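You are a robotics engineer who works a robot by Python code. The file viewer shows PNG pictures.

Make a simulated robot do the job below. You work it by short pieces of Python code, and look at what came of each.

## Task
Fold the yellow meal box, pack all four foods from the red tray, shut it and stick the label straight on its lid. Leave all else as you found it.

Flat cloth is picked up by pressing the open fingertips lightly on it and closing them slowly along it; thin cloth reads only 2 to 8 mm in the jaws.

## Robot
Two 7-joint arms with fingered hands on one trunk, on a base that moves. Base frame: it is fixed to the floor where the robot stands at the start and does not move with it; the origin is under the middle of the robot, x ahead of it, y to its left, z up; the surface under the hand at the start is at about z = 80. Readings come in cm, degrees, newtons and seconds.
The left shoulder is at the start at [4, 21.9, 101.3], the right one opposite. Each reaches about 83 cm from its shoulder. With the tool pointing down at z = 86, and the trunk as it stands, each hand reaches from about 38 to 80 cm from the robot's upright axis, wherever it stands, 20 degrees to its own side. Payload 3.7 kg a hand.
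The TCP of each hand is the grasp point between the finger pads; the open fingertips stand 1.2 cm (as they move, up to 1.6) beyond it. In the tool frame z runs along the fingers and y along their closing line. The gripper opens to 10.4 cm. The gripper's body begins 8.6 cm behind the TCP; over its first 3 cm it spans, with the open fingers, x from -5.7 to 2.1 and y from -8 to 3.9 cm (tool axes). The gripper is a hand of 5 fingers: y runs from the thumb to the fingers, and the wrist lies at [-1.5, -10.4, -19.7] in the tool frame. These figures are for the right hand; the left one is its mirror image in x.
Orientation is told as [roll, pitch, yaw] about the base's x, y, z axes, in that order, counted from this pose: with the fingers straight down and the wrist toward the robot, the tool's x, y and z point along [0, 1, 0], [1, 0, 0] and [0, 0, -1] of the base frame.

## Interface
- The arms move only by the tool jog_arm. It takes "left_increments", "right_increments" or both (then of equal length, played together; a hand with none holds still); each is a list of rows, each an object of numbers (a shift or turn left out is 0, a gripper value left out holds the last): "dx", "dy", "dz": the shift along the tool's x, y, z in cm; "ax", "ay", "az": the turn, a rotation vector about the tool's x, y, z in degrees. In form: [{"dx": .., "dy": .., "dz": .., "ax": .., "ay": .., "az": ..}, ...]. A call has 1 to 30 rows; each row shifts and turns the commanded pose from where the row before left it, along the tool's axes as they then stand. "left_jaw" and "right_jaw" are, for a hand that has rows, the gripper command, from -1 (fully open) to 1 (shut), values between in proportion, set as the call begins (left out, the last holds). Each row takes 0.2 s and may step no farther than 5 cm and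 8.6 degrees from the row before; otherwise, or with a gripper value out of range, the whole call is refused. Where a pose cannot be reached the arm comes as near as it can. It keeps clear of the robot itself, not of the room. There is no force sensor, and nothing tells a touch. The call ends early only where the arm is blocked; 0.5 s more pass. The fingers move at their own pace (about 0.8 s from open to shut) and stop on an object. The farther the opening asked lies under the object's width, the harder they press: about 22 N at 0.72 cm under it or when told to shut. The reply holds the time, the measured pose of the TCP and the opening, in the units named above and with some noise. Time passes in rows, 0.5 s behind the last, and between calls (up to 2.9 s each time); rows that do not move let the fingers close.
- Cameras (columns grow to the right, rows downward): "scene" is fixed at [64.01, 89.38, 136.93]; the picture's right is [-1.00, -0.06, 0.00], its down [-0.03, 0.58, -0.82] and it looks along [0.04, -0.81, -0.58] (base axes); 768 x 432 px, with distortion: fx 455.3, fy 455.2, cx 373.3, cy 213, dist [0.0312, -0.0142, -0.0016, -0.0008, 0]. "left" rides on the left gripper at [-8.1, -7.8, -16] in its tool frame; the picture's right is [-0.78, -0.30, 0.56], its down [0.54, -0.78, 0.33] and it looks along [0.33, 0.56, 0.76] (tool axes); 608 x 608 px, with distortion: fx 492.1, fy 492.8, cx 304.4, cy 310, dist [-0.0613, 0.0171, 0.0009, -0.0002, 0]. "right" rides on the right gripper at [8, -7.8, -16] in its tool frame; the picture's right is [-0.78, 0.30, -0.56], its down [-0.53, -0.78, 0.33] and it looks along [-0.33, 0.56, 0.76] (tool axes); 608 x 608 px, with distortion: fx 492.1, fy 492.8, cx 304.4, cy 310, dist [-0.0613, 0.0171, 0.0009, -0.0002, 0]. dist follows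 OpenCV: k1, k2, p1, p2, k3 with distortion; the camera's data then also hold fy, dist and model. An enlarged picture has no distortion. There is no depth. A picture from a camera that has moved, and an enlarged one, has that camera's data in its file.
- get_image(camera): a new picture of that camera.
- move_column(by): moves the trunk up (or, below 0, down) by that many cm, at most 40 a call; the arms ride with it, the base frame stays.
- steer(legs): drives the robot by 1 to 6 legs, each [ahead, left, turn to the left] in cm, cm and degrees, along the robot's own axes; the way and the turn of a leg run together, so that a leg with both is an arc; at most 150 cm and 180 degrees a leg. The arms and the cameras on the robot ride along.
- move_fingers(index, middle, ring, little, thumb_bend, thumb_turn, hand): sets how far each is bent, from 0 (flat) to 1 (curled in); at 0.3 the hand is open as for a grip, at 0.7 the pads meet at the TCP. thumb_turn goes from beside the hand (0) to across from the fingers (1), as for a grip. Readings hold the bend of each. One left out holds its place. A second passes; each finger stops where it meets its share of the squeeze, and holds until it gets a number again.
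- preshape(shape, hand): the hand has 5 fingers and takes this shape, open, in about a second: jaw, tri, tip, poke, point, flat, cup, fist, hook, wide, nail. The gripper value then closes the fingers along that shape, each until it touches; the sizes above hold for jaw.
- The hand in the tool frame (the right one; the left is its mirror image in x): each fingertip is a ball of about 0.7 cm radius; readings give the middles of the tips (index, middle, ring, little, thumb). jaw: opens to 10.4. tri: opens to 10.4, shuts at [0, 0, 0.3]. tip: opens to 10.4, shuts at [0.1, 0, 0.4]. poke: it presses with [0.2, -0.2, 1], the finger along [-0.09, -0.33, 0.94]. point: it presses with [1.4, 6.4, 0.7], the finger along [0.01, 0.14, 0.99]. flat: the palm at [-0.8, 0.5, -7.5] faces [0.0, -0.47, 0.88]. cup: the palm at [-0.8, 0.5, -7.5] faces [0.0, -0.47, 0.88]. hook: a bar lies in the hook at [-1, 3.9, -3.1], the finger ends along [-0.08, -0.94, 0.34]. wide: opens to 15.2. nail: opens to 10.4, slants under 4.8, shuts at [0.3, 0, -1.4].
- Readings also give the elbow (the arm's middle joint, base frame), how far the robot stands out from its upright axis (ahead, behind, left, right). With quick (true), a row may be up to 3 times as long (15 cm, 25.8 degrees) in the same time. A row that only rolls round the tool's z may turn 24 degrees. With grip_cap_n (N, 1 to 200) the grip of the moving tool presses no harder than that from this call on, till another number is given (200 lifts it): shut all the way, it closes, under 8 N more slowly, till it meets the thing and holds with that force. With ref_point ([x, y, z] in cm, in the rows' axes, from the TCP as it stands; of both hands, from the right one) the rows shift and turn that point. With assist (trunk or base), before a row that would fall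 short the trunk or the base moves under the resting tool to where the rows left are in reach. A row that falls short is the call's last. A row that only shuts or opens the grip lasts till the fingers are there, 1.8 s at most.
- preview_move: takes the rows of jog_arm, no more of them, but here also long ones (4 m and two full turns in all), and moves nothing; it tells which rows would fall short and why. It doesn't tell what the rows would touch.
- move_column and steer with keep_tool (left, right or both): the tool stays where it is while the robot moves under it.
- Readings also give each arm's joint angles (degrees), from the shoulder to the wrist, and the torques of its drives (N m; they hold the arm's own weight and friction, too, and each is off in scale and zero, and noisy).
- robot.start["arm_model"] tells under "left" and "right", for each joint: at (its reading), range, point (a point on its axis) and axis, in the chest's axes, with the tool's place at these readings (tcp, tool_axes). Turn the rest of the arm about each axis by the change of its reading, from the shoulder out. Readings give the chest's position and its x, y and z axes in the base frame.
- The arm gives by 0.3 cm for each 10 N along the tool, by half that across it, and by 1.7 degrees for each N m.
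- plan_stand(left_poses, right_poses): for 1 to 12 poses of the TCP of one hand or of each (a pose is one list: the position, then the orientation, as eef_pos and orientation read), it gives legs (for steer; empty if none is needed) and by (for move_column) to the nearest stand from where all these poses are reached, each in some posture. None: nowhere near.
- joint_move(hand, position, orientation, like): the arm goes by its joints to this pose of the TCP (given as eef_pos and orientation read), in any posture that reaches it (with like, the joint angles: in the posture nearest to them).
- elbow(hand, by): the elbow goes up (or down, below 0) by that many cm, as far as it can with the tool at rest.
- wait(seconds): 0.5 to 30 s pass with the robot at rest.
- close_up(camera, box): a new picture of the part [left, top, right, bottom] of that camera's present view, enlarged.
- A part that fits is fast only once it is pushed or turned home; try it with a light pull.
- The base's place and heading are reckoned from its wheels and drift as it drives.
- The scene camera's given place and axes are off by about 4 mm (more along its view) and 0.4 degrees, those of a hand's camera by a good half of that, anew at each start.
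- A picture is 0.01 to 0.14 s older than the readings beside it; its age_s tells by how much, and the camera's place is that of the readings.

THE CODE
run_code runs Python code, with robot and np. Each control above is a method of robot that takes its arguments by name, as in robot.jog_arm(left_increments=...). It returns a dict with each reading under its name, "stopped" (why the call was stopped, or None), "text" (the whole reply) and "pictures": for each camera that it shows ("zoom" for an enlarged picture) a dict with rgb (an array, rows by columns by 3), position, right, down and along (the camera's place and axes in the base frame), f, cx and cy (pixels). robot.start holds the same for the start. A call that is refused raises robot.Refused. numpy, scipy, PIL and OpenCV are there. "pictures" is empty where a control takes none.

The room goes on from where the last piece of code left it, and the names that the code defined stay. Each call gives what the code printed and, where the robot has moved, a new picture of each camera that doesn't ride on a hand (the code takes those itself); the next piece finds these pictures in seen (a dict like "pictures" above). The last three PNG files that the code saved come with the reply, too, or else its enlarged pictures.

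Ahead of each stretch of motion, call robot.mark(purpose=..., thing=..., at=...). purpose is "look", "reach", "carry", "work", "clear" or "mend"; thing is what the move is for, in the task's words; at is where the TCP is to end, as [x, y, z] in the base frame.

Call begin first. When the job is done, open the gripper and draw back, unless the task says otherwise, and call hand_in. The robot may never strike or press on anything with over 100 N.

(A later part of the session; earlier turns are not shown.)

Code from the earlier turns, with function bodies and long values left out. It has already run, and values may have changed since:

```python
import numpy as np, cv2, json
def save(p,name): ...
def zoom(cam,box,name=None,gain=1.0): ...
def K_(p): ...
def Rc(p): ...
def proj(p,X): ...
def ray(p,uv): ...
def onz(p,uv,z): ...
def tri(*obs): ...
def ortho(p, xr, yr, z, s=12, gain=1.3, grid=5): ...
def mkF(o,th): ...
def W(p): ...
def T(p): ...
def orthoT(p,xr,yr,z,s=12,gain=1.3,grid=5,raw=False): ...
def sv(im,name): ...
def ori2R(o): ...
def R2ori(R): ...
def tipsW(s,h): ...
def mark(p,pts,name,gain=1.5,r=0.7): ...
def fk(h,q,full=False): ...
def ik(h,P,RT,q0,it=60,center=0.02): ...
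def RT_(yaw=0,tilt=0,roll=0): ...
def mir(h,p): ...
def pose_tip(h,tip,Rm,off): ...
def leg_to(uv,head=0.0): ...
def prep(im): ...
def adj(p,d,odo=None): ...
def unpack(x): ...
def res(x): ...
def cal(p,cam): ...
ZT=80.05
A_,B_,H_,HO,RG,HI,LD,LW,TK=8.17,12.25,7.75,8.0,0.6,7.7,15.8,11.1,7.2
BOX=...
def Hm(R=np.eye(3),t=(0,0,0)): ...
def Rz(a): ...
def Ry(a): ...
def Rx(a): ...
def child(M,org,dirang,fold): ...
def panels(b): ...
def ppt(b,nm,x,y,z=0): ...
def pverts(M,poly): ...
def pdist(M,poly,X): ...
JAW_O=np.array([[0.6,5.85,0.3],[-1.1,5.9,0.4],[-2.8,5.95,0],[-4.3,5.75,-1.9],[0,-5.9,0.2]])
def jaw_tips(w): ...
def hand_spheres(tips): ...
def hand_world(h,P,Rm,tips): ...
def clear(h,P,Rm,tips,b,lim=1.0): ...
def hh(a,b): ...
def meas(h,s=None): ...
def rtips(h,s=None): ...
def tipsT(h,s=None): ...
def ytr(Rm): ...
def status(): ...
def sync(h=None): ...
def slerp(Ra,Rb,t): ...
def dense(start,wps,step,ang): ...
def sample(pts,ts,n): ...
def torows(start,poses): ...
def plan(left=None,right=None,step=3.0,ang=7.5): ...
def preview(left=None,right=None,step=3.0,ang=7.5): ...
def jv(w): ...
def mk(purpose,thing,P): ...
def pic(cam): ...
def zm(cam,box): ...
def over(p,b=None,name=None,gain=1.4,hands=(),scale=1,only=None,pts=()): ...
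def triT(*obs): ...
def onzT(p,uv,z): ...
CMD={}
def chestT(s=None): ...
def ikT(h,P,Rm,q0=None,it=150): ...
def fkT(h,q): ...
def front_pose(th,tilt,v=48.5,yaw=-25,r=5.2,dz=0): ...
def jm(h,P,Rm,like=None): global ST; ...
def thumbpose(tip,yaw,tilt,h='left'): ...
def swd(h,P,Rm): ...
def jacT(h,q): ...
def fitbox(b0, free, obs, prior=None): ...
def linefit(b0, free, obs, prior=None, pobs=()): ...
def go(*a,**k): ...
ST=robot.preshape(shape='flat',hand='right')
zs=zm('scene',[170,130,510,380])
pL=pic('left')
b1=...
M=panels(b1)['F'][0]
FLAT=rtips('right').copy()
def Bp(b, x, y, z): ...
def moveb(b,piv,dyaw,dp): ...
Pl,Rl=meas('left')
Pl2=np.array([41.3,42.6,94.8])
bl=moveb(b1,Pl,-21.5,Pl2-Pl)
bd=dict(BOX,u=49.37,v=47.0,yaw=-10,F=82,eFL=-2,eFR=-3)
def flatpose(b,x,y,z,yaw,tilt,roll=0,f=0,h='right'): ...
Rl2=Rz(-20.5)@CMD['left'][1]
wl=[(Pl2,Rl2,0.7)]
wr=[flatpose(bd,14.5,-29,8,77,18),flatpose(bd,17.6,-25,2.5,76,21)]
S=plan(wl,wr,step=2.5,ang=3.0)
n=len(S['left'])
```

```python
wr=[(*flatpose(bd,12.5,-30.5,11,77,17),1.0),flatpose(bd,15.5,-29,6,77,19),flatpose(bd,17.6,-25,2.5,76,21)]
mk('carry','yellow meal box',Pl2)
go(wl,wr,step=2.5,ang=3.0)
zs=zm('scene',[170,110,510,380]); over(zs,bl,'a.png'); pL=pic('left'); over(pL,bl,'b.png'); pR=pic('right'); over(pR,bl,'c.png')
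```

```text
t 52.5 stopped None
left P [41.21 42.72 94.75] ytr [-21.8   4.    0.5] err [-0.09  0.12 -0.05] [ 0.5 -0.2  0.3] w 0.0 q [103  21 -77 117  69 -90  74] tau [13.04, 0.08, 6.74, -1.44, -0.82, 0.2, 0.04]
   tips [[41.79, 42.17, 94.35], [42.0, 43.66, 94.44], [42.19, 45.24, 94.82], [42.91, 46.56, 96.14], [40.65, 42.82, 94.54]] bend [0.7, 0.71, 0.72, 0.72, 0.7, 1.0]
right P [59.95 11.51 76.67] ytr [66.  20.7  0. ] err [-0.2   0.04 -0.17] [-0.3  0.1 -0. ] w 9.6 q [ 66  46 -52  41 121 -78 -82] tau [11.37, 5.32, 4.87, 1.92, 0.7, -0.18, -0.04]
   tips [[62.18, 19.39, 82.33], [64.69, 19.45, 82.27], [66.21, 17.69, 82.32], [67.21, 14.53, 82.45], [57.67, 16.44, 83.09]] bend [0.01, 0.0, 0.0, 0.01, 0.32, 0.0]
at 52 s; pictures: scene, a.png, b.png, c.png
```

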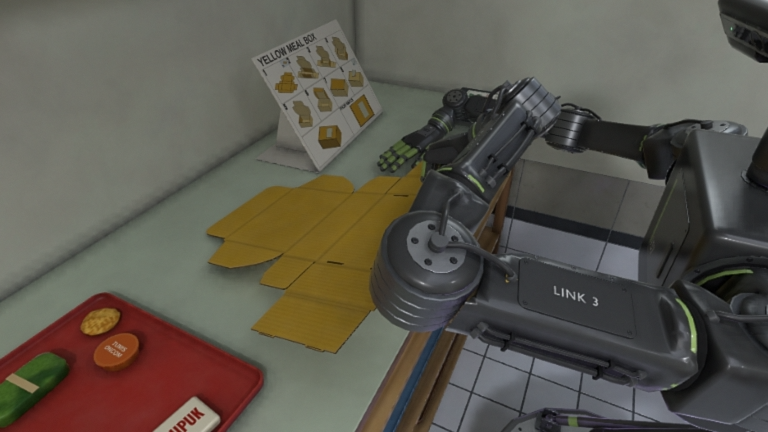

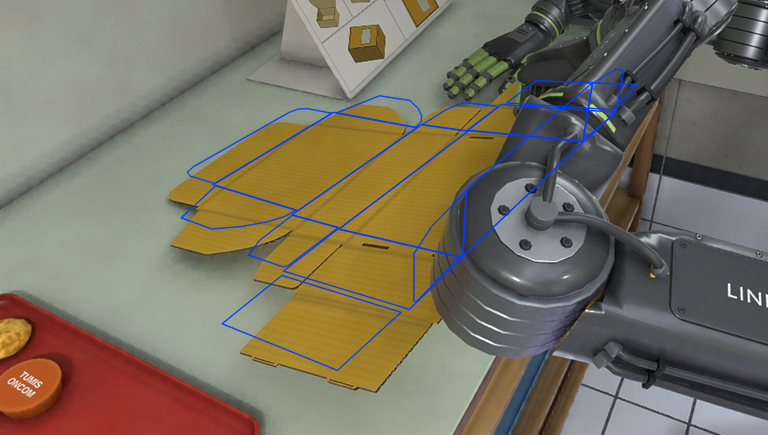

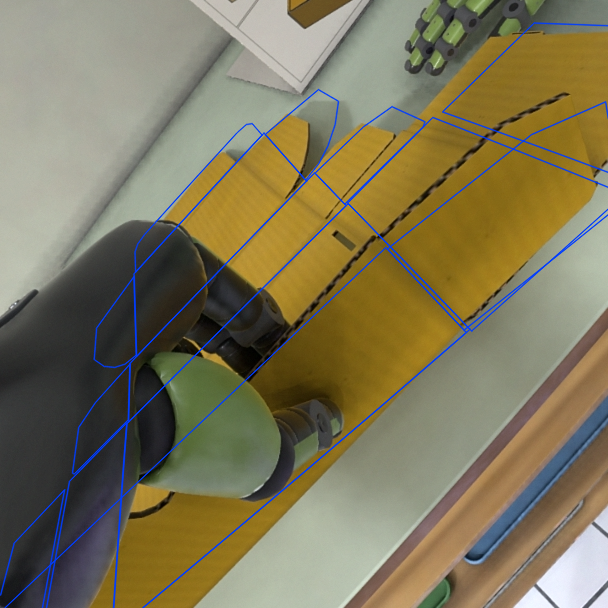

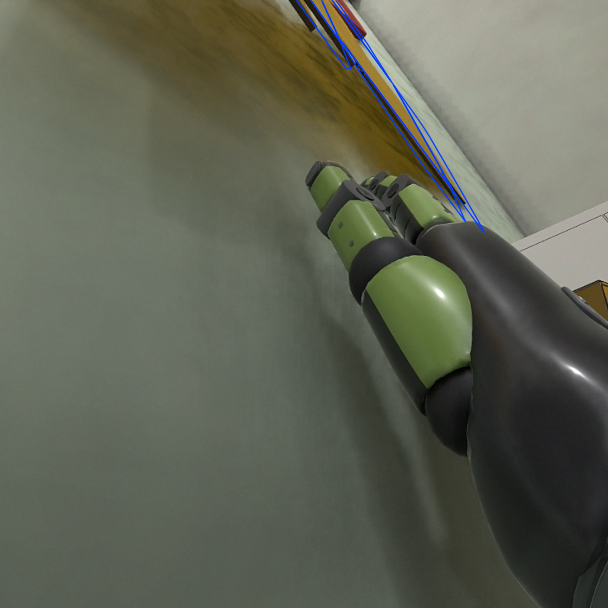

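```python
b2=fitbox(dict(bl,yaw=-4),['u','v','yaw','z','pitch','roll','K','L','F'],[
 (zs,'iL',HI,-7.6,(240,352)),(zs,'iL',HI,7.6,(376,391)),(zs,'dL',7,-12.8,(171,244)),(zs,'dL',7,-6.9,(207,253)),(zs,'eKL',7.75,-6.1,(253,279)),
 (zs,'dR',7,12.8,(361,105)),
 (pL,'iR',HI,7.6,(490,38)),(pL,'dR',7,12.8,(292,115)),(pL,'eKR',7.75,6.1,(366,124)),(pL,'F',H_,12.05,(374,236)),(pL,'eFR',7.75,-6.1,(568,94))],prior=dict(K=3,L=3))
over(zs,b2,'a.png'); over(pL,b2,'b.png')
M=panels(b2)['F'][0]; print((meas('left')[0]-M[:3,3])@M[:3,:3])
for nm,x,y in [('K',H_,-12),('dR',7,12.8),('eKR',7.75,6.1),('iR',HI,7.6),('F',0,6),('T',TK,8.8),('T',TK,-8.8)]: print(nm,x,y,ppt(b2,nm,x,y))
```

```text
{'u': 49.4, 'v': 48.04, 'yaw': -4.17, 'z': 88.69, 'pitch': 15.21, 'roll': 0.66, 'K': 1.99, 'L': 2.05, 'F': 77.02} res cm [0.11 0.13 0.12 0.08 0.1  0.24 0.36 0.09 0.09 0.02 0.14]
[ 3.99  5.86 -0.03]
K 7.75 -12 [63.88 34.95 84.64]
dR 7 12.8 [75.94 27.95 82.09]
eKR 7.75 6.1 [61.69 27.29 84.93]
iR 7.7 7.6 [54.61 19.04 86.56]
F 0 6 [41.09 42.63 90.76]
T 7.2 8.8 [87.96 54.03 80.41]
T 7.2 -8.8 [86.63 36.48 80.22]
at 52 s; pictures: a.png, b.png
```

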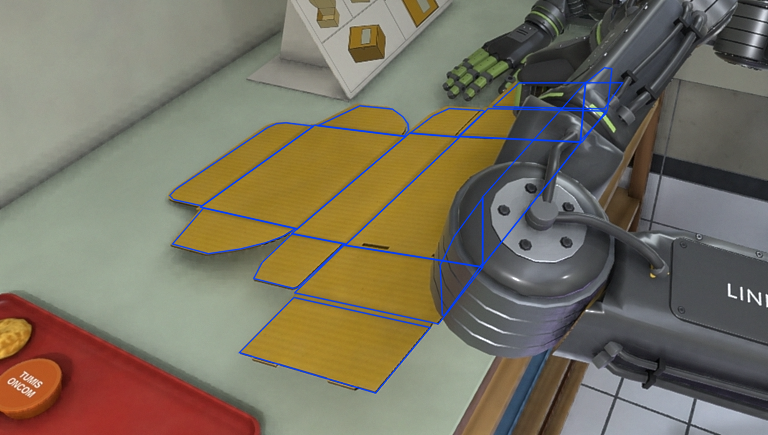

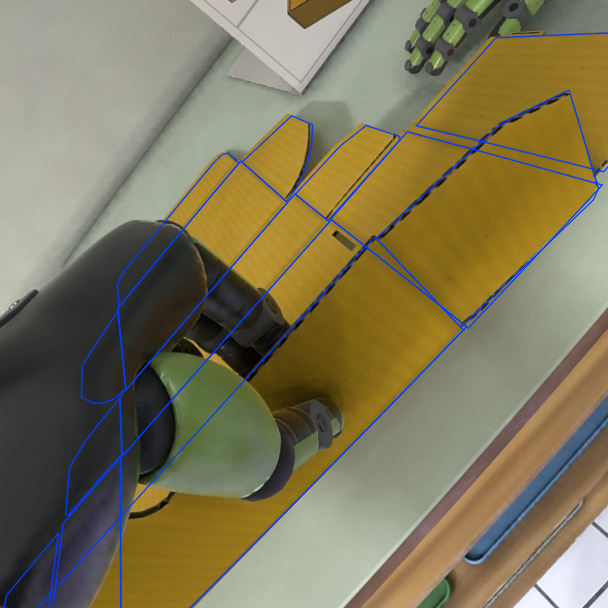

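```python
mk('reach','yellow meal box',flatpose(bd,17.4,-14,1.45,76,21)[0])
Rl3=Rz(-6.5)@CMD['left'][1]
go([(np.array([41.3,42.6,94.8]),Rl3)],[flatpose(bd,17.4,-21,1.5,76,21),flatpose(bd,17.4,-13.8,1.45,76,21)],step=2.5,ang=2.5)
zs=zm('scene',[170,110,510,380]); over(zs,bl,'a.png'); pL=pic('left'); over(pL,bl,'b.png'); pR=pic('right'); over(pR,bl,'c.png')
```

```text
t 54.0 stopped None
left P [41.22 42.53 94.92] ytr [-28.6   4.    0.4] err [-0.08 -0.07  0.12] [ 0.4 -0.2  0. ] w 0.0 q [102  23 -76 117  70 -86  67] tau [12.89, -0.45, 6.47, -1.05, -0.83, 0.36, 0.08]
   tips [[41.73, 41.91, 94.52], [42.11, 43.36, 94.6], [42.49, 44.91, 94.99], [43.37, 46.14, 96.3], [40.76, 42.8, 94.71]] bend [0.7, 0.71, 0.72, 0.72, 0.7, 1.0]
right P [61.76 22.49 75.68] ytr [66.2 20.7  0. ] err [-0.14 -0.04 -0.11] [-0.3  0.1  0.2] w 9.6 q [ 64  41 -57  56 119 -64 -71] tau [11.76, 4.02, 5.74, 1.52, 0.62, -0.05, -0.16]
   tips [[63.96, 30.38, 81.34], [66.47, 30.45, 81.28], [68.0, 28.69, 81.33], [69.01, 25.53, 81.46], [59.46, 27.41, 82.1]] bend [0.01, 0.0, 0.0, 0.01, 0.32, 0.0]
at 54 s; pictures: scene, a.png, b.png, c.png
```

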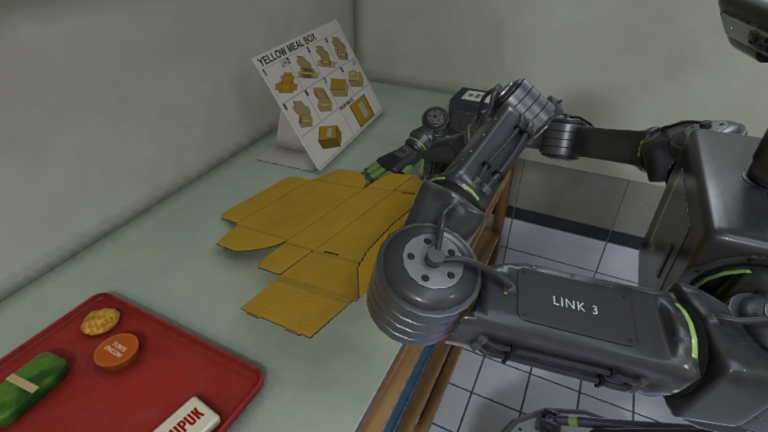

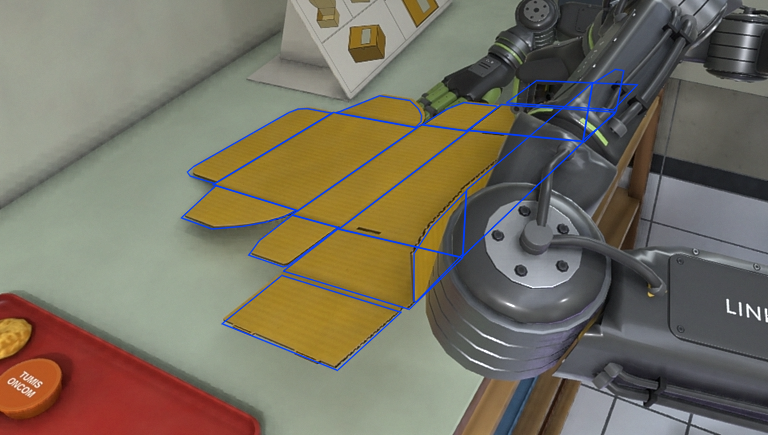

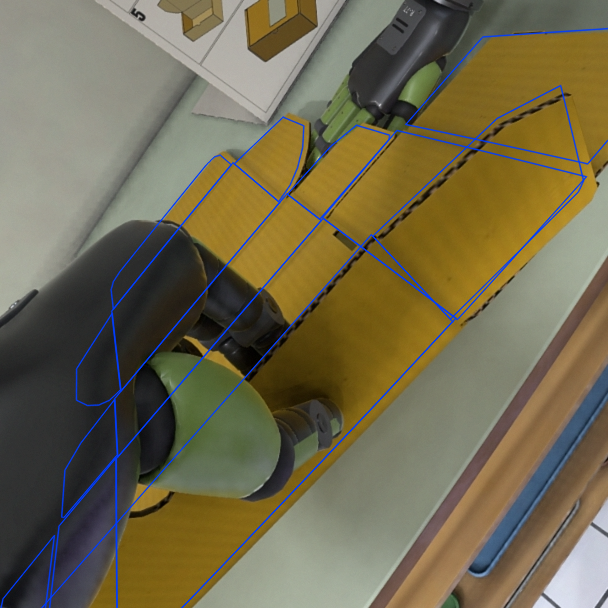

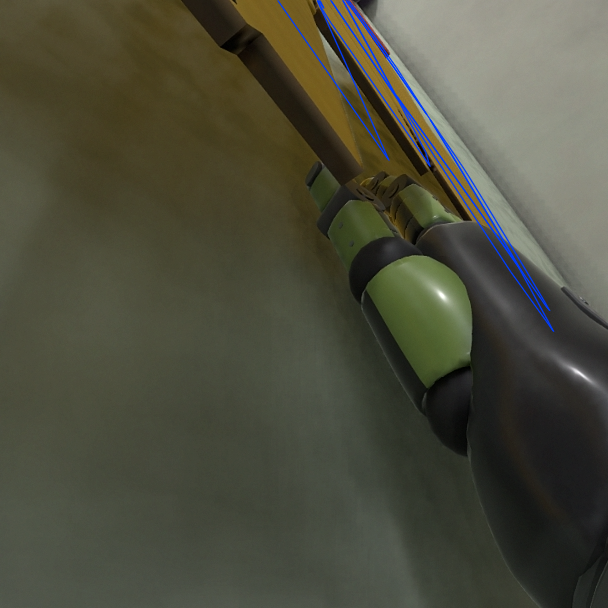

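```python
Pd=np.array([40.0,42.6,84.15]); Rd=RT_(-28.5,11)
mk('carry','yellow meal box',Pd)
go([(np.array([40.2,42.6,87]),RT_(-28.5,9),2.2),(Pd,Rd,1.2)],None)
b=dict(bd,K=10,dR=10,eKR=10)
zs=zm('scene',[170,110,510,380]); over(zs,b,'a.png'); pL=pic('left'); over(pL,b,'b.png'); pR=pic('right'); over(pR,b,'c.png')
```

```text
t 55.5 stopped None
left P [40.06 42.65 84.22] ytr [-28.4  11.    0.3] err [0.06 0.05 0.07] [ 0.3 -0.1  0.1] w 0.0 q [ 89  25 -88 130  44 -81  79] tau [10.92, -0.77, 5.08, 1.01, -0.81, 0.17, 0.1]
   tips [[40.6, 42.01, 83.91], [40.97, 43.39, 83.9], [41.2, 45.1, 84.27], [42.05, 46.35, 85.6], [39.62, 42.91, 83.95]] bend [0.7, 0.71, 0.72, 0.72, 0.7, 1.0]
right P [61.79 22.47 75.7 ] ytr [66.2 20.8 -0.1] err [-0.1  -0.06 -0.09] [-0.2 -0.   0.2] w 9.6 q [ 64  41 -57  55 119 -64 -71] tau [12.22, 3.28, 5.75, 1.85, 0.73, -0.13, -0.15]
   tips [[63.92, 30.37, 81.35], [66.53, 30.49, 81.3], [68.03, 28.67, 81.37], [69.04, 25.51, 81.5], [59.49, 27.39, 82.12]] bend [0.0, 0.0, 0.0, 0.01, 0.32, 0.0]
at 56 s; pictures: scene, a.png, b.png, c.png
```

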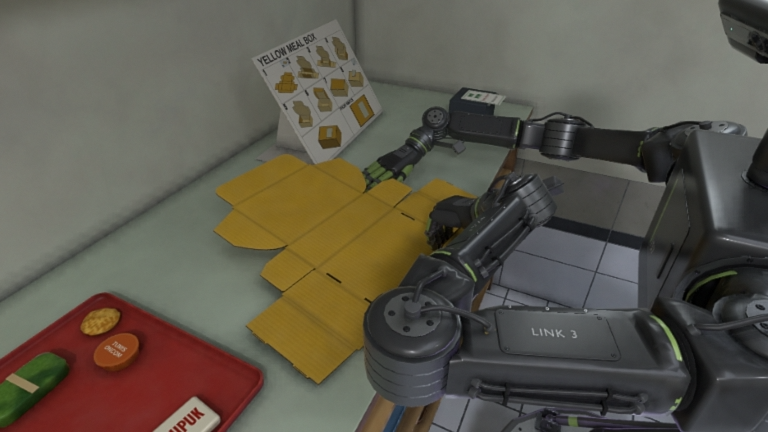

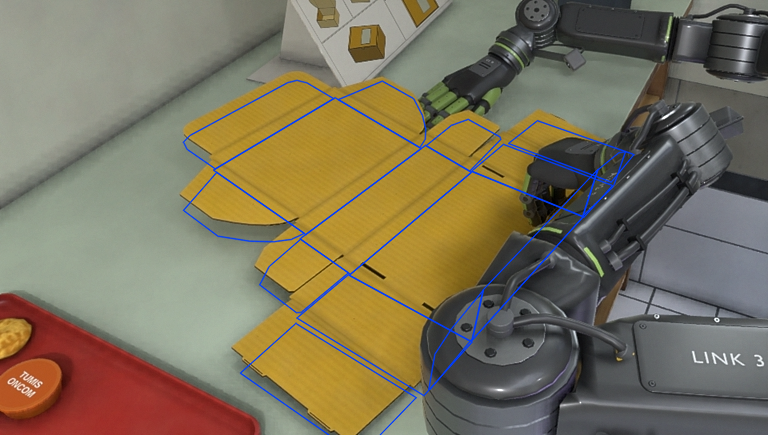

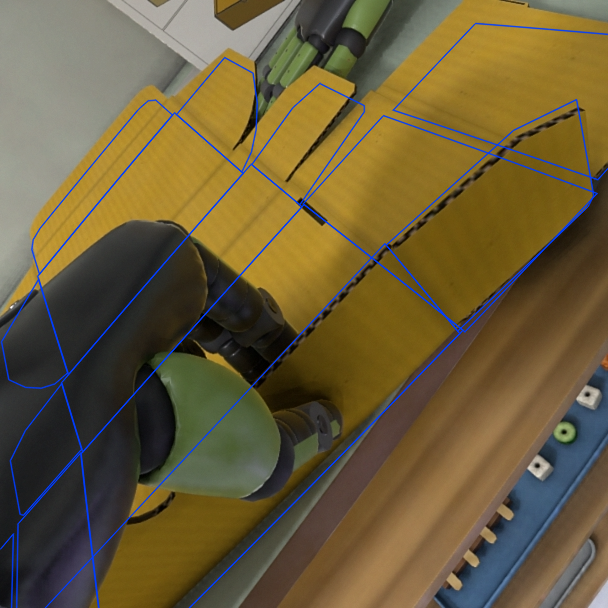

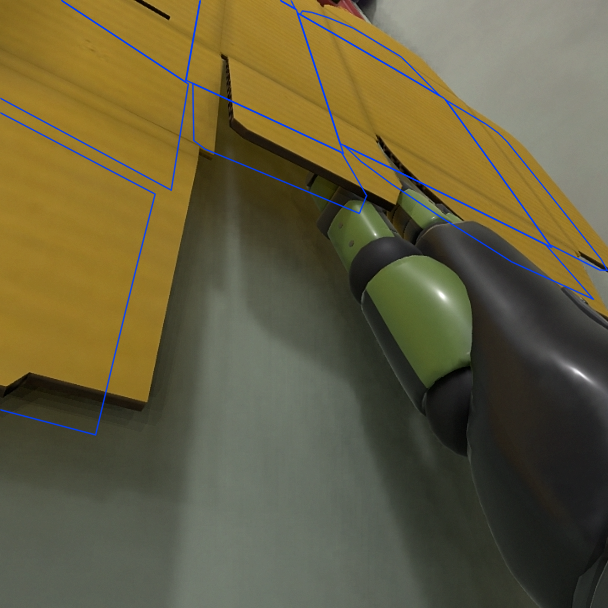

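```python
b3=fitbox(dict(bd,K=3,dR=10,eKR=10,pitch=-5,z=81),['u','v','yaw','z','pitch','roll','K','L','F','dR','eKR'],[
 (zs,'iL',HI,-7.6,(232,347)),(zs,'dL',7,-12.8,(179,196)),(zs,'dL',7,-6.9,(213,219)),(zs,'eKL',7.75,-6.1,(255,268)),
 (zs,'dR',7,12.8,(380,77)),(zs,'iR',HI,7.6,(539,110)),
 (pL,'dR',7,12.8,(228,48)),(pL,'eKR',7.75,6.1,(313,66)),(pL,'F',H_,12.05,(386,249)),(pL,'eFR',7.75,-6.1,(580,110)),(pR,'iR',HI,7.6,(147,404)),(pR,'eKR',7.75,6.1,(397,207))],prior=dict(K=3,L=3,dR=10,eKR=10))
over(zs,b3,'a.png')
c=ppt(b3,'floor',-A_,0); ce=c+Rz(b3['yaw'])@[A_,0,0]
bd=dict(bd,u=ce[0],v=ce[1],yaw=b3['yaw']); print(bd['u'],bd['v'],bd['yaw'])
def bpose(b,x,y,z,yaw,tilt,roll=0): return Bp(b,x,y,z),RT_(b['yaw']+yaw,tilt,roll)
HL=bpose(bd,-7.4,-7.8,1.2,-10,0)
print('hold',HL[0],clear('left',*HL,JAW_O,bd,2))
def back_pose(b,th,yaw,tilt,r=6.3,y=-9.6,roll=0):
    tip=ppt(dict(b,K=th),'K',r,y,-0.9); return pose_tip('right',tip,RT_(b['yaw']+yaw,tilt,roll),FLAT[4])
q=None
for th,yaw,tilt in [(22,78,21),(35,80,21),(50,82,20),(70,84,19),(90,85,18),(110,85,17),(125,85,16),(135,85,15),(140,85,15)]:
    P,Rm=back_pose(bd,th,yaw,tilt); b=dict(bd,K=th); q,e=ikT('right',P,Rm,q)
    print(th,P,swd('right',P,Rm),np.round(q).astype(int),round(e,1),clear('right',P,Rm,FLAT,b,1.5),'|L',{k:v for k,v in clear('left',*HL,JAW_O,b,2).items() if k not in('floor','table','F')},hh(('left',*HL,JAW_O),('right',P,Rm,FLAT)))
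```

```text
{'u': 50.04, 'v': 46.7, 'yaw': -11.07, 'z': 81.06, 'pitch': -7.71, 'roll': 0.63, 'K': -0.92, 'L': 0.38, 'F': 86.11, 'dR': 4.4, 'eKR': 7.03} res cm [0.27 0.11 0.08 0.35 0.3  0.17 0.14 0.03 0.16 0.06 0.09 0.08]
50.11402922674169 46.68723383840287 -11.071938458103766
hold [41.35 40.45 81.25] {'floor': ('middle_tip', -0.1), 'F': ('thumb_p', 0.3), 'table': ('middle_tip', 0.1)}
22 [65.45 29.56 75.44] 58.2 [ 67  28 -56  43 113 -63 -71] 0.0 {'K': ('thumb_m', -0.2), 'eKR': ('thumb_p', -0.6), 'L': ('index_p', -0.1), 'dR': ('palm', -1.2), 'table': ('little_tip', 0.2)} |L {} (14.4, 'ring_tip', 'thumb_tip')
35 [65.13 29.77 76.79] 58.2 [ 68  27 -53  43 111 -66 -71] 0.0 {'K': ('thumb_m', -0.0), 'eKR': ('thumb_p', -0.2), 'L': ('index_p', 0.5), 'dR': ('palm', -0.8)} |L {} (13.8, 'middle_m', 'thumb_tip')
50 [64.34 29.97 78.22] 57.7 [ 68  28 -52  46 109 -69 -69] 0.0 {'K': ('thumb_m', 0.0), 'eKR': ('thumb_m', 0.2), 'L': ('thumb_m', 0.6), 'dR': ('palm', -0.1)} |L {} (13.0, 'middle_m', 'thumb_tip')
70 [62.77 30.32 79.64] 56.5 [ 68  30 -51  52 107 -71 -65] 0.0 {'K': ('thumb_tip', 0.0), 'eKR': ('thumb_m', 0.4), 'L': ('thumb_m', 0.7), 'dR': ('thumb_m', 0.9)} |L {} (11.4, 'little_m', 'thumb_tip')
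90 [60.76 30.68 80.39] 54.7 [ 66  33 -50  61 105 -71 -60] 0.0 {'K': ('thumb_tip', 0.1), 'eKR': ('thumb_m', 0.6), 'L': ('thumb_m', 0.8), 'dR': ('thumb_m', 1.0)} |L {} (9.5, 'middle_p', 'thumb_tip')
110 [58.56 31.01 80.39] 52.5 [ 64  36 -50  69 104 -69 -55] 0.0 {'K': ('thumb_tip', 0.0), 'eKR': ('thumb_m', 0.7), 'L': ('thumb_tip', 0.9), 'dR': ('thumb_m', 1.1)} |L {} (7.4, 'middle_p', 'thumb_tip')
125 [57.   31.21 79.9 ] 51.0 [ 62  38 -49  75 102 -68 -52] 0.0 {'K': ('thumb_tip', 0.0), 'eKR': ('thumb_m', 0.7), 'L': ('thumb_tip', 0.9), 'dR': ('thumb_m', 1.2)} |L {} (5.8, 'middle_p', 'thumb_tip')
135 [56.04 31.29 79.38] 50.1 [ 60  39 -49  78 101 -68 -50] 0.0 {'K': ('thumb_tip', 0.0), 'eKR': ('thumb_m', 0.7), 'L': ('thumb_tip', 0.9), 'dR': ('thumb_m', 1.3)} |L {'L': ('little_p', 0.5), 'T': ('wrist', -2.4), 'dR': ('palm', 1.9)} (4.8, 'middle_m', 'thumb_tip')
140 [55.62 31.37 79.03] 49.7 [ 59  39 -49  79 100 -68 -50] 0.0 {'K': ('thumb_tip', 0.0), 'eKR': ('thumb_m', 0.7), 'L': ('thumb_tip', 0.9), 'dR': ('thumb_m', 1.3)} |L {'L': ('little_p', -0.5), 'T': ('wrist', -4.1), 'dR': ('palm', 0.7)} (4.3, 'middle_m', 'thumb_tip')
at 56 s; pictures: a.png
```

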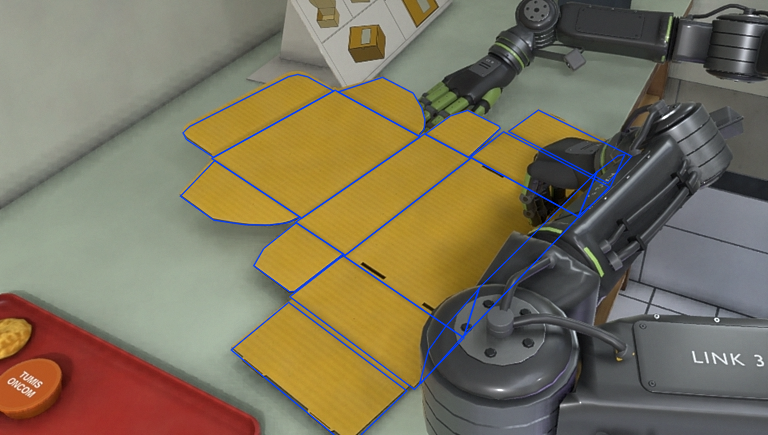

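```python
def armcaps(h,q):
    P,Rm,pts=fkT(h,q); S=[]
    for a,b_,r in [(pts[3],pts[5],4.8),(pts[1],pts[3],5.5)]:
        for t in np.linspace(0,1,10): S.append([*(a+(b_-a)*t),r])
    return np.array(S)
def armclear(h,q,b,lim=2):
    S=armcaps(h,q); out={}
    for nm,(M,poly) in panels(b).items():
        d=(pdist(M,poly,S[:,:3])-S[:,3]).min()
        if d<lim: out[nm]=round(float(d),1)
    return out
for tilt in [0,10,16]:
    Rm=RT_(bd['yaw']-10,tilt); P=Bp(bd,-1.5,-7.8,1.0)-Rm@mir('left',JAW_O[1])
    q,e=ikT('left',P,Rm)
    print(tilt,P,np.round(q),clear('left',P,Rm,JAW_O,bd,2),tipsT('left')[0])
    for th in [125,130,135,140]: print('   ',th,{k:v for k,v in clear('left',P,Rm,JAW_O,dict(bd,K=th),2).items() if k not in('floor','table','F')},armclear('left',q,dict(bd,K=th)))
print(T(ST['left_elbow']))
```

```text
0 [41.24 40.42 81.45] [ 89.  17. -89. 117.  53. -84.  80.] {'floor': ('middle_tip', 0.1), 'F': ('thumb_p', 0.5), 'table': ('middle_tip', 0.3)} [40.6  42.01 83.91]
    125 {} {}
    130 {'L': ('little_p', 1.4), 'T': ('wrist', 0.1)} {'T': 1.5}
    135 {'L': ('little_p', 0.4), 'T': ('wrist', -2.3), 'dR': ('palm', 1.8)} {'T': -0.9}
    140 {'L': ('little_p', -0.6), 'T': ('wrist', -3.9), 'dR': ('palm', 0.5)} {'T': -2.4}
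10 [41.26 40.41 80.42] [ 85.  18. -92. 123.  37. -85.  86.] {'floor': ('middle_tip', 0.1), 'F': ('palm', 0.2), 'eFR': ('palm', 1.7), 'table': ('middle_tip', 0.3)} [40.6  42.01 83.91]
    125 {'eFR': ('palm', 1.7)} {}
    130 {'eFR': ('palm', 1.7)} {}
    135 {'eFR': ('palm', 1.7), 'L': ('little_p', 1.3), 'T': ('wrist', 1.8)} {}
    140 {'eFR': ('palm', 1.7), 'L': ('little_p', 0.2), 'T': ('wrist', -0.7), 'dR': ('palm', 1.9)} {'T': 0.7}
16 [41.35 40.37 79.81] [ 82.  19. -95. 126.  27. -86.  89.] {'floor': ('middle_tip', 0.1), 'F': ('palm', -0.8), 'eFR': ('palm', 1.4), 'table': ('middle_tip', 0.3)} [40.6  42.01 83.91]
    125 {'eFR': ('palm', 1.4)} {}
    130 {'eFR': ('palm', 1.4)} {}
    135 {'eFR': ('palm', 1.4), 'L': ('little_p', 1.9)} {}
    140 {'eFR': ('palm', 1.4), 'L': ('little_p', 0.8), 'T': ('wrist', 1.7)} {}
[ 33.9   79.57 100.58]
at 56 s; pictures: none, as the robot has not moved
```

```python
RH=RT_(bd['yaw']-10,7); PH=Bp(bd,-1.3,-7.8,0.4)-RH@mir('left',JAW_O[1])
mk('reach','yellow meal box',PH)
go([(np.array([40.6,42.0,84.2]),RT_(-26,9),0.3),(PH+[0,0,1.2],RH,1.0),(PH,RH,0.5)],None,lj=-1)
b=dict(bd,K=12,dR=10,eKR=20)
zs=zm('scene',[170,110,510,380]); over(zs,b,'a.png'); pL=pic('left'); over(pL,b,'b.png'); pR=pic('right'); over(pR,b,'c.png')
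```

```text
t 57.8 stopped None
left P [41.41 40.34 80.54] ytr [-20.8   8.3   0.5] err [-0.03 -0.04  0.41] [-0.  -1.4  0.2] w 9.46 q [ 86  17 -92 122  40 -85  86] tau [9.12, 0.37, 2.85, 0.57, 0.11, 0.16, 0.12]
   tips [[46.53, 37.78, 81.19], [47.38, 39.28, 81.22], [47.93, 40.88, 81.4], [48.01, 42.45, 83.31], [35.97, 42.4, 79.47]] bend [0.32, 0.3, 0.3, 0.3, 0.34, 0.97]
right P [61.73 22.41 75.47] ytr [66.1 20.3  0.1] err [-0.16 -0.12 -0.32] [-0.6  0.4  0.1] w 9.6 q [ 64  41 -58  55 119 -64 -71] tau [14.2, 3.15, 6.64, 1.94, 1.01, 0.01, 0.05]
   tips [[63.99, 30.36, 81.24], [66.5, 30.41, 80.81], [68.01, 28.64, 81.06], [69.02, 25.48, 81.2], [59.56, 27.33, 81.86]] bend [0.0, 0.01, 0.0, 0.01, 0.7, 0.0]
at 58 s; pictures: scene, a.png, b.png, c.png
```

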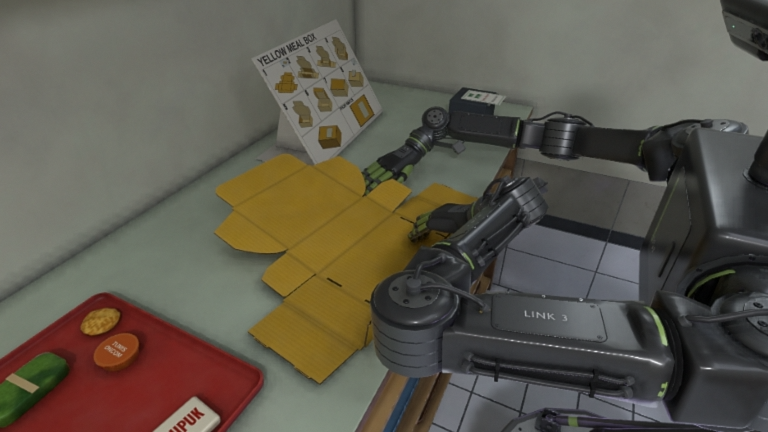

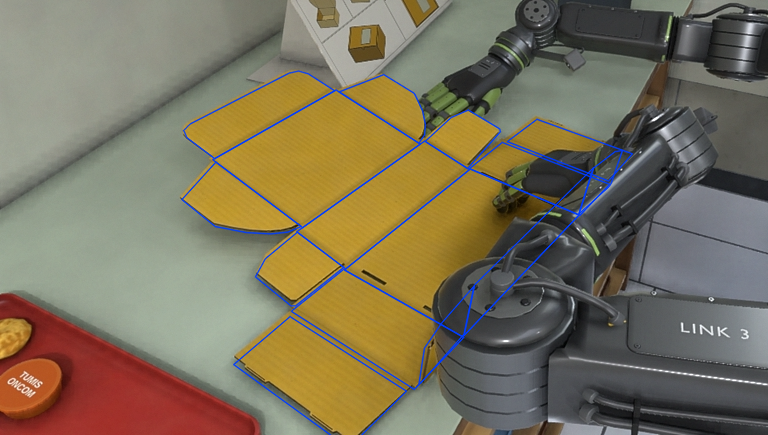

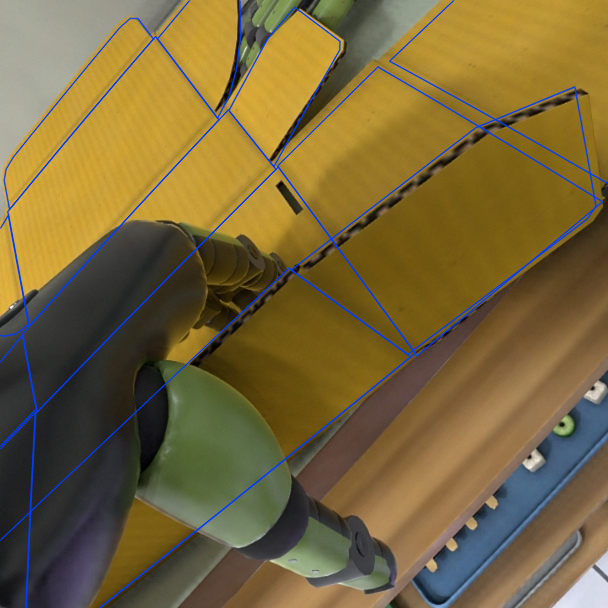

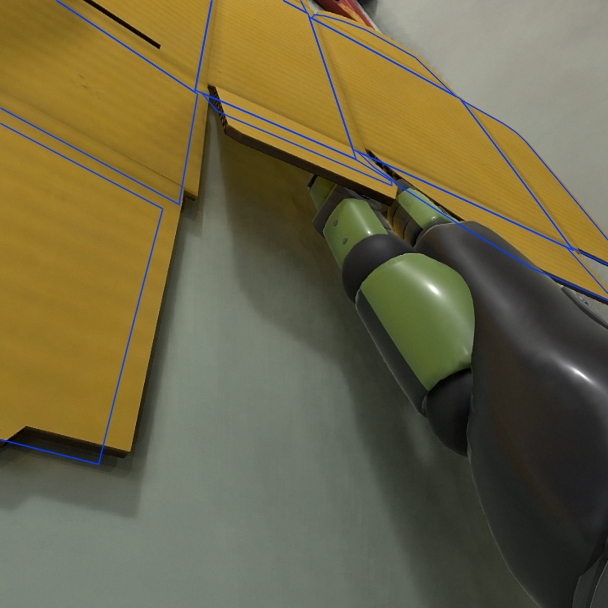

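```python
bd.update(u=50.3,v=46.65)
PH=PH-[0,0,0.45]
wr=[(*flatpose(bd,14.0,-14.8,2.25,77,21,f=4),1.5),(*flatpose(bd,14.15,-9.6,2.45,78,21,f=4),1.8)]+[(*back_pose(bd,th,yaw,tilt),1.2) for th,yaw,tilt in [(40,80,21),(55,82,20),(70,84,19)]]
wl=[(PH,RH,0.25),(PH+[0,0,-0.01],RH,0.0012)]
preview(wl,wr)
mk('work','yellow meal box',wr[-1][0])
go(wl,wr)
b=dict(bd,K=65)
zs=zm('scene',[170,60,530,390]); over(zs,b,'a.png'); pL=pic('left'); over(pL,b,'b.png'); pR=pic('right'); over(pR,b,'c.png')
```

```text
rows 11 every row is in reach
left fingertips at the last pose, as now bent (base frame): [[57.7, 16.4, 80.2], [59.1, 17.5, 80.1], [60.2, 18.7, 80.4], [60.9, 20.2, 82.3], [49.8, 24.9, 78.7]]
right fingertips at the last pose, as now bent (base frame): [[74.0, 10.2, 85.0], [76.5, 9.6, 85.0], [77.5, 7.4, 85.0], [77.6, 4.1, 85.2], [69.0, 8.7, 85.8]]
t 63.2 stopped None
left P [41.61 40.47 80.48] ytr [-20.3   9.4   0.7] err [0.18 0.1  0.81] [-0.2 -2.5  0.8] w 9.5 q [ 86  17 -92 122  38 -86  86] tau [6.98, -1.86, 1.8, 1.2, 1.32, 0.97, 0.03]
   tips [[46.86, 37.91, 81.11], [47.28, 39.55, 81.01], [48.11, 41.08, 81.46], [48.14, 42.65, 83.37], [36.17, 42.48, 79.3]] bend [0.31, 0.32, 0.3, 0.3, 0.34, 0.97]
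right P [62.95 30.13 79.51] ytr [72.3 18.4  0.3] err [-0.   -0.16 -0.13] [-0.5  0.5 -0.6] w 0.02 q [ 71  32 -59  52 113 -67 -66] tau [14.64, -1.33, 6.39, 3.62, 1.57, -0.46, -0.2]
   tips [[64.61, 38.47, 84.96], [66.82, 38.69, 84.19], [68.57, 37.34, 84.9], [69.94, 34.23, 85.15], [60.18, 34.95, 85.86]] bend [0.0, 0.01, 0.0, 0.0, 0.7, 0.0]
at 64 s; pictures: scene, a.png, b.png, c.png
```

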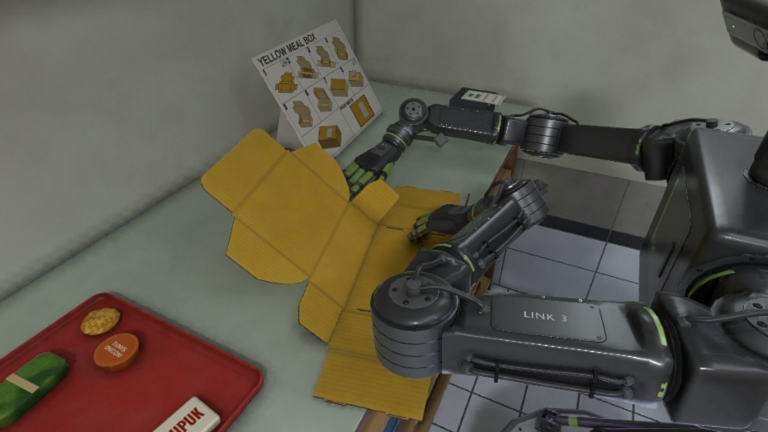

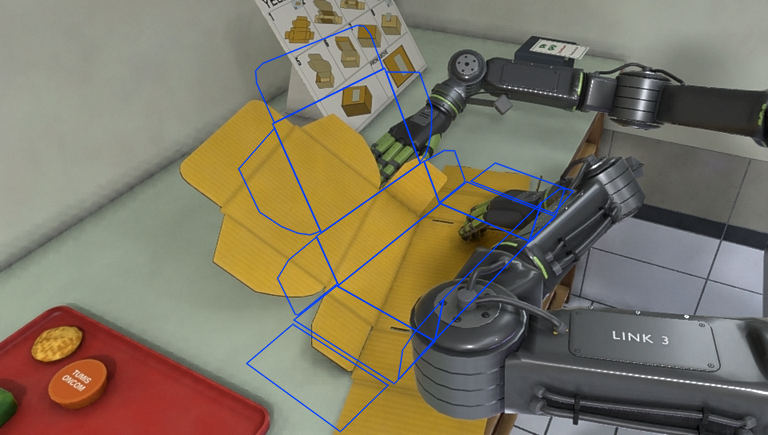

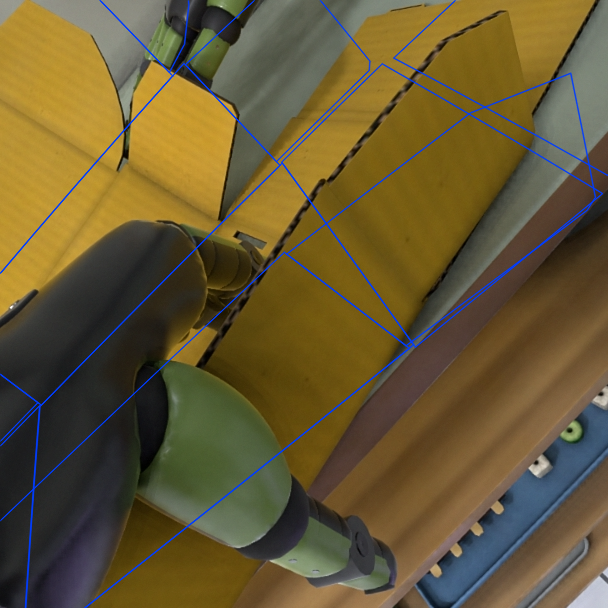

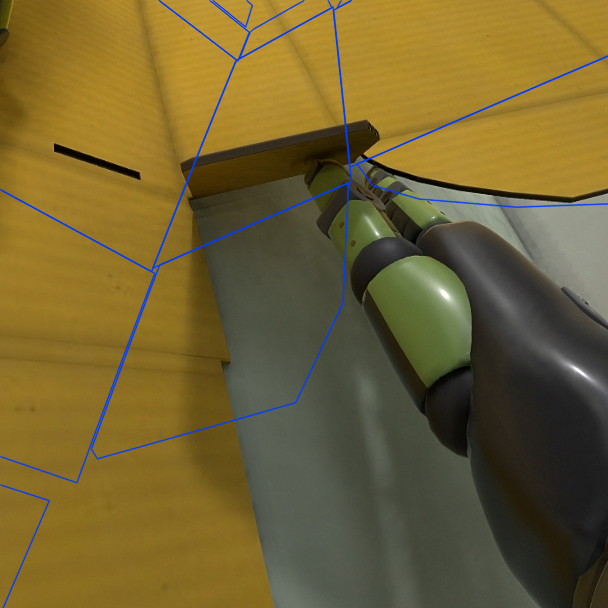

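```python
over(zs,None,'a.png')
b4=fitbox(dict(bd,yaw=12,K=45,dR=10,eKR=50),['u','v','yaw','z','pitch','roll','K','L','F','dR','eKR'],[
 (zs,'dL',7,-12.8,(213,260)),(zs,'dL',7,-6.9,(254,292)),(zs,'eKL',7.75,-6.1,(311,341)),
 (zs,'dR',7,12.8,(334,114)),(zs,'iR',HI,7.6,(449,166)),(zs,'L',LD,LW,(222,211)),
 (pL,'dR',7,12.8,(25,0)),(pL,'dR',7,6.9,(91,35)),(pL,'eKR',7.75,6.1,(175,70)),(pL,'eKR',7.75,.65,(234,104)),(pL,'F',H_,12.05,(322,180)),(pL,'eFR',7.75,-6.1,(502,12)),(pL,'iR',HI,7.6,(366,19)),(pR,'oR',HO,8.3,(229,362))],prior=dict(K=30,L=3,dR=10,eKR=30))
over(zs,b4,'a.png'); over(pL,b4,'b.png'); over(pR,b4,'c.png')
M=panels(b4)['floor'][0]
print((tipsT('left')-M[:3,3])@M[:3,:3]); print((tipsT('right')-M[:3,3])@M[:3,:3]); print(clear('right',*meas('right'),rtips('right'),b4,2))
```

```text
{'u': 46.86, 'v': 48.41, 'yaw': 11.61, 'z': 80.16, 'pitch': -0.14, 'roll': 0.47, 'K': 38.99, 'L': -2.35, 'F': 79.06, 'dR': 15.52, 'eKR': 48.96} res cm [0.14 0.2  0.49 0.42 0.79 0.14 0.43 0.08 1.22 0.18 0.06 0.07 0.09 0.11]
[[ -2.11 -10.28   1.04]
 [ -1.37  -8.76   0.93]
 [ -0.25  -7.42   1.36]
 [  0.1   -5.87   3.26]
 [-11.67  -3.67  -0.8 ]]
[[ 15.39 -13.27   4.87]
 [ 17.61 -13.51   4.1 ]
 [ 19.05 -15.18   4.82]
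 [ 19.76 -18.5    5.09]
 [ 10.35 -15.82   5.81]]
{'K': ('index_tip', 0.9), 'eKR': ('thumb_tip', -0.1), 'L': ('index_tip', 1.5), 'dR': ('index_d', 0.3)}
at 64 s; pictures: a.png, b.png, c.png
```

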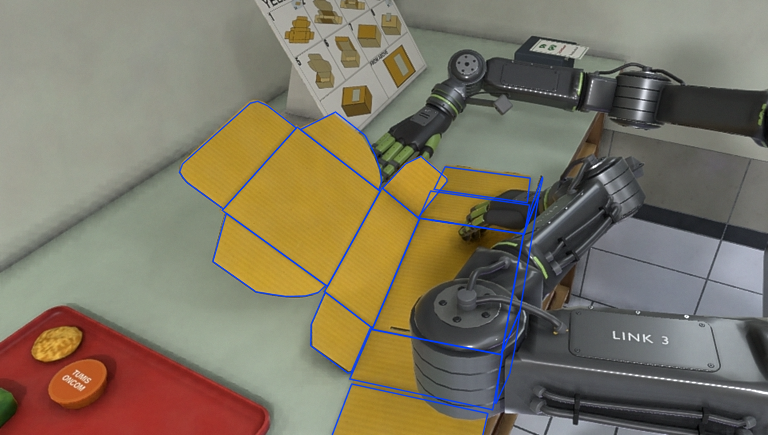

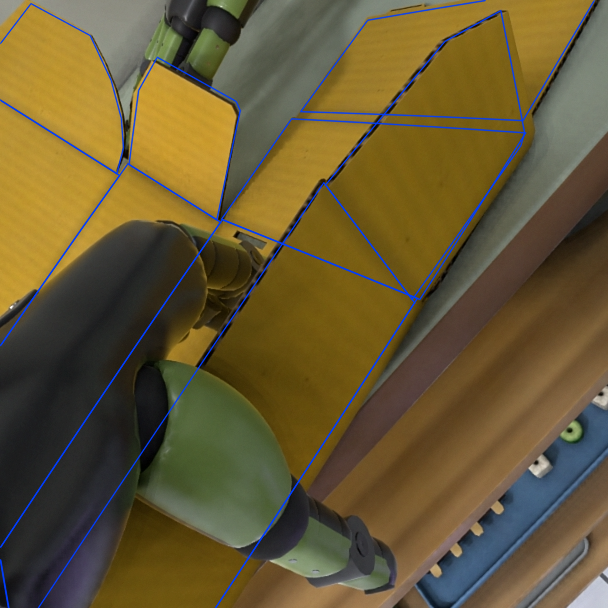

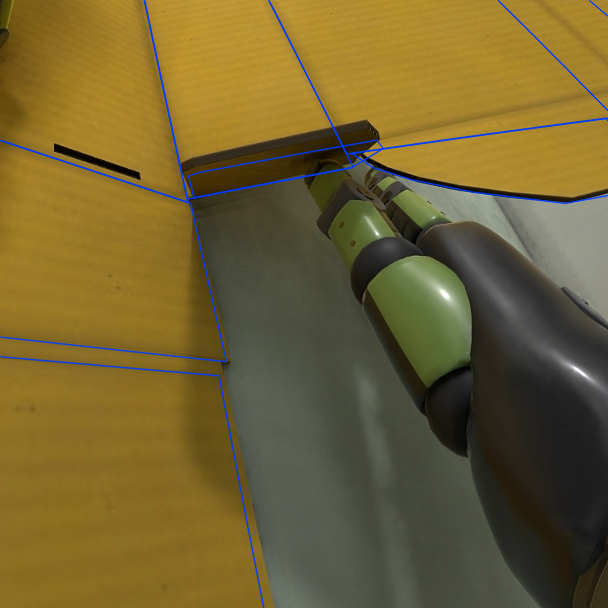

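```python
def holdpose(b,h,fx,fy,yaw,roll,z=1.0,tips=JAW_O):
    # index tip at (fx,fy) in the box frame; tilt chosen so that thumb and index touch together
    best=min(np.arange(-8,8,0.25),key=lambda t:abs((RT_(0,t,roll)@mir(h,tips[0]-tips[4]))[2]))
    Rm=RT_(b['yaw']+yaw,best,roll); return Bp(b,fx,fy,z)-Rm@mir(h,tips[0]),Rm
bd=dict(bd,u=49.4,v=47.0,yaw=-10)
for fx,fy,yaw,roll in [(-2.2,-8.8,-73,20),(-3.0,-9,-80,22),(-3.5,-9,-84,28),(-1.5,-8.5,-65,20),(-2.5,-9,-78,15)]:
    P,Rm=holdpose(bd,'left',fx,fy,yaw,roll); q,e=ikT('left',P,Rm)
    print((fx,fy,yaw,roll),P,np.round(q),round(e,1),clear('left',P,Rm,JAW_O,bd,2))
    for th in [120,125,130,135,140]: print('   ',th,{k:v for k,v in clear('left',P,Rm,JAW_O,dict(bd,K=th),1).items() if k not in('floor','table','F')},armclear('left',q,dict(bd,K=th),1))
```

```text
(-2.2, -8.8, -73, 20) [45.5  44.59 81.39] [ 101.   32. -105.  113.   74.  -39.    1.] 0.0 {'floor': ('thumb_tip', 0.1), 'F': ('thumb_p', -0.0), 'table': ('thumb_tip', 0.3)}
    120 {'T': ('wrist', 0.8)} {}
    125 {'L': ('wrist', 0.0), 'T': ('wrist', -1.6)} {'T': -0.2}
    130 {'L': ('flange', -1.4), 'T': ('wrist', -4.0)} {'L': 0.2, 'T': -2.6}
    135 {'K': ('little_d', 0.7), 'L': ('flange', -3.1), 'T': ('wrist', -6.1)} {'L': -0.3, 'T': -4.7}
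    140 {'K': ('little_tip', 0.1), 'L': ('flange', -3.3), 'T': ('wrist', -3.7)} {'L': 0.3, 'T': -2.6}
(-3.0, -9, -80, 22) [45.39 44.51 81.39] [ 104.   32. -109.  112.   81.  -33.  -11.] 0.0 {'floor': ('thumb_tip', 0.0), 'F': ('thumb_p', -0.1), 'table': ('thumb_tip', 0.2)}
    120 {'T': ('wrist', 0.6)} {}
    125 {'L': ('wrist', -0.4), 'T': ('wrist', -1.8)} {'L': 1.0, 'T': -0.4}
    130 {'L': ('wrist', -1.7), 'T': ('wrist', -4.2), 'dL': ('wrist', 0.5)} {'L': -0.3, 'T': -2.8}
    135 {'L': ('flange', -3.4), 'T': ('wrist', -6.0), 'dL': ('wrist', 0.2)} {'L': -0.8, 'T': -4.8}
    140 {'K': ('little_tip', 0.8), 'L': ('flange', -3.4), 'T': ('wrist', -3.6), 'dL': ('wrist', 0.6)} {'L': -0.1, 'T': -2.5}
(-3.5, -9, -84, 28) [45.28 44.55 81.42] [ 108.   32. -116.  115.   73.  -26.   -8.] 0.0 {'floor': ('thumb_tip', 0.1), 'F': ('palm', -1.0), 'table': ('thumb_tip', 0.3)}
    120 {} {}
    125 {'L': ('wrist', 0.9), 'T': ('wrist', -0.3)} {}
    130 {'L': ('wrist', -0.7), 'T': ('wrist', -2.7), 'dL': ('wrist', 1.0)} {'L': 0.7, 'T': -1.3}
    135 {'L': ('flange', -2.2), 'T': ('wrist', -5.1), 'dL': ('wrist', 0.3)} {'L': -0.2, 'T': -3.8}
    140 {'L': ('flange', -3.4), 'T': ('wrist', -5.0), 'dL': ('wrist', 0.3)} {'L': -0.2, 'T': -3.6}
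(-1.5, -8.5, -65, 20) [45.43 44.68 81.39] [  98.   31. -102.  115.   64.  -46.   15.] 0.0 {'floor': ('thumb_tip', 0.1), 'F': ('thumb_p', -0.4), 'table': ('thumb_tip', 0.3)}
    120 {} {}
    125 {'L': ('little_p', 0.1), 'T': ('wrist', -0.5)} {'T': 0.9}
    130 {'K': ('little_d', 0.7), 'L': ('palm', -1.0), 'T': ('wrist', -3.0)} {'T': -1.6}
    135 {'K': ('little_d', 0.2), 'L': ('flange', -2.2), 'T': ('wrist', -5.6)} {'L': 0.6, 'T': -4.2}
    140 {'K': ('little_tip', -0.3), 'L': ('flange', -3.8), 'T': ('wrist', -4.5)} {'L': 0.8, 'T': -3.4}
(-2.5, -9, -78, 15) [45.71 44.44 81.37] [ 100.   31. -104.  107.   91.  -39.  -17.] 0.0 {'floor': ('thumb_tip', 0.1), 'F': ('thumb_p', 1.1), 'table': ('thumb_tip', 0.3)}
    120 {'L': ('wrist', -0.9), 'T': ('wrist', -1.7), 'dL': ('wrist', 0.9)} {'L': 0.5, 'T': -0.3}
    125 {'L': ('wrist', -2.5), 'T': ('wrist', -4.0), 'dL': ('wrist', -0.1)} {'L': -1.1, 'T': -2.6}
    130 {'L': ('flange', -3.5), 'T': ('wrist', -6.3), 'dL': ('wrist', -0.5)} {'L': -1.8, 'T': -4.9, 'dL': 0.6}
    135 {'K': ('little_d', 0.5), 'L': ('flange', -3.8), 'T': ('wrist', -4.0), 'dL': ('wrist', -0.1)} {'L': -1.1, 'T': -3.3, 'dL': 0.7}
    140 {'K': ('little_d', 0.1), 'L': ('flange', -1.9), 'T': ('wrist', -1.7), 'dL': ('wrist', 0.9)} {'L': 0.5, 'T': -1.1}
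at 64 s; pictures: none, as the robot has not moved
```

```python
wr=[(*flatpose(bd,17.4,-9.0,2.0,80,21),1.5),(*flatpose(bd,17.4,-17.5,1.45,76,21),2.5)]
print([w[0] for w in wr],CMD['right'][0])
mk('mend','yellow meal box',wr[-1][0])
go(None,wr)
b=dict(b4,K=13,eKR=20,dR=3)
zs=zm('scene',[170,110,510,420]); over(zs,b,'a.png'); pL=pic('left'); over(pL,b,'b.png'); pR=pic('right'); over(pR,b,'c.png')
```

```text
[array([63.31, 27.12, 76.34]), array([61.28, 18.89, 75.79])] [62.96 30.28 79.64]
t 66.7 stopped None
left P [41.5  40.43 80.46] ytr [-20.8   8.9   0.6] err [0.06 0.05 0.79] [-0.1 -2.   0.3] w 9.56 q [ 86  17 -92 122  38 -86  86] tau [7.89, -0.31, 2.0, 0.61, 0.92, 0.36, -0.01]
   tips [[46.73, 37.81, 81.04], [47.53, 39.24, 81.1], [48.01, 40.97, 81.38], [48.07, 42.54, 83.29], [36.11, 42.42, 79.41]] bend [0.31, 0.3, 0.3, 0.3, 0.34, 0.97]
right P [61.07 18.78 75.72] ytr [66.3 21.1 -0.3] err [-0.21 -0.11 -0.07] [-0.  -0.3  0.3] w 0.02 q [ 63  43 -54  51 120 -68 -76] tau [12.66, 4.4, 5.48, 2.22, 0.64, -0.13, -0.07]
   tips [[63.24, 26.44, 81.02], [65.69, 26.62, 80.71], [67.26, 25.15, 81.54], [68.4, 21.97, 82.0], [58.72, 23.62, 82.15]] bend [0.01, 0.01, 0.0, 0.0, 0.7, 0.0]
at 67 s; pictures: scene, a.png, b.png, c.png
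```

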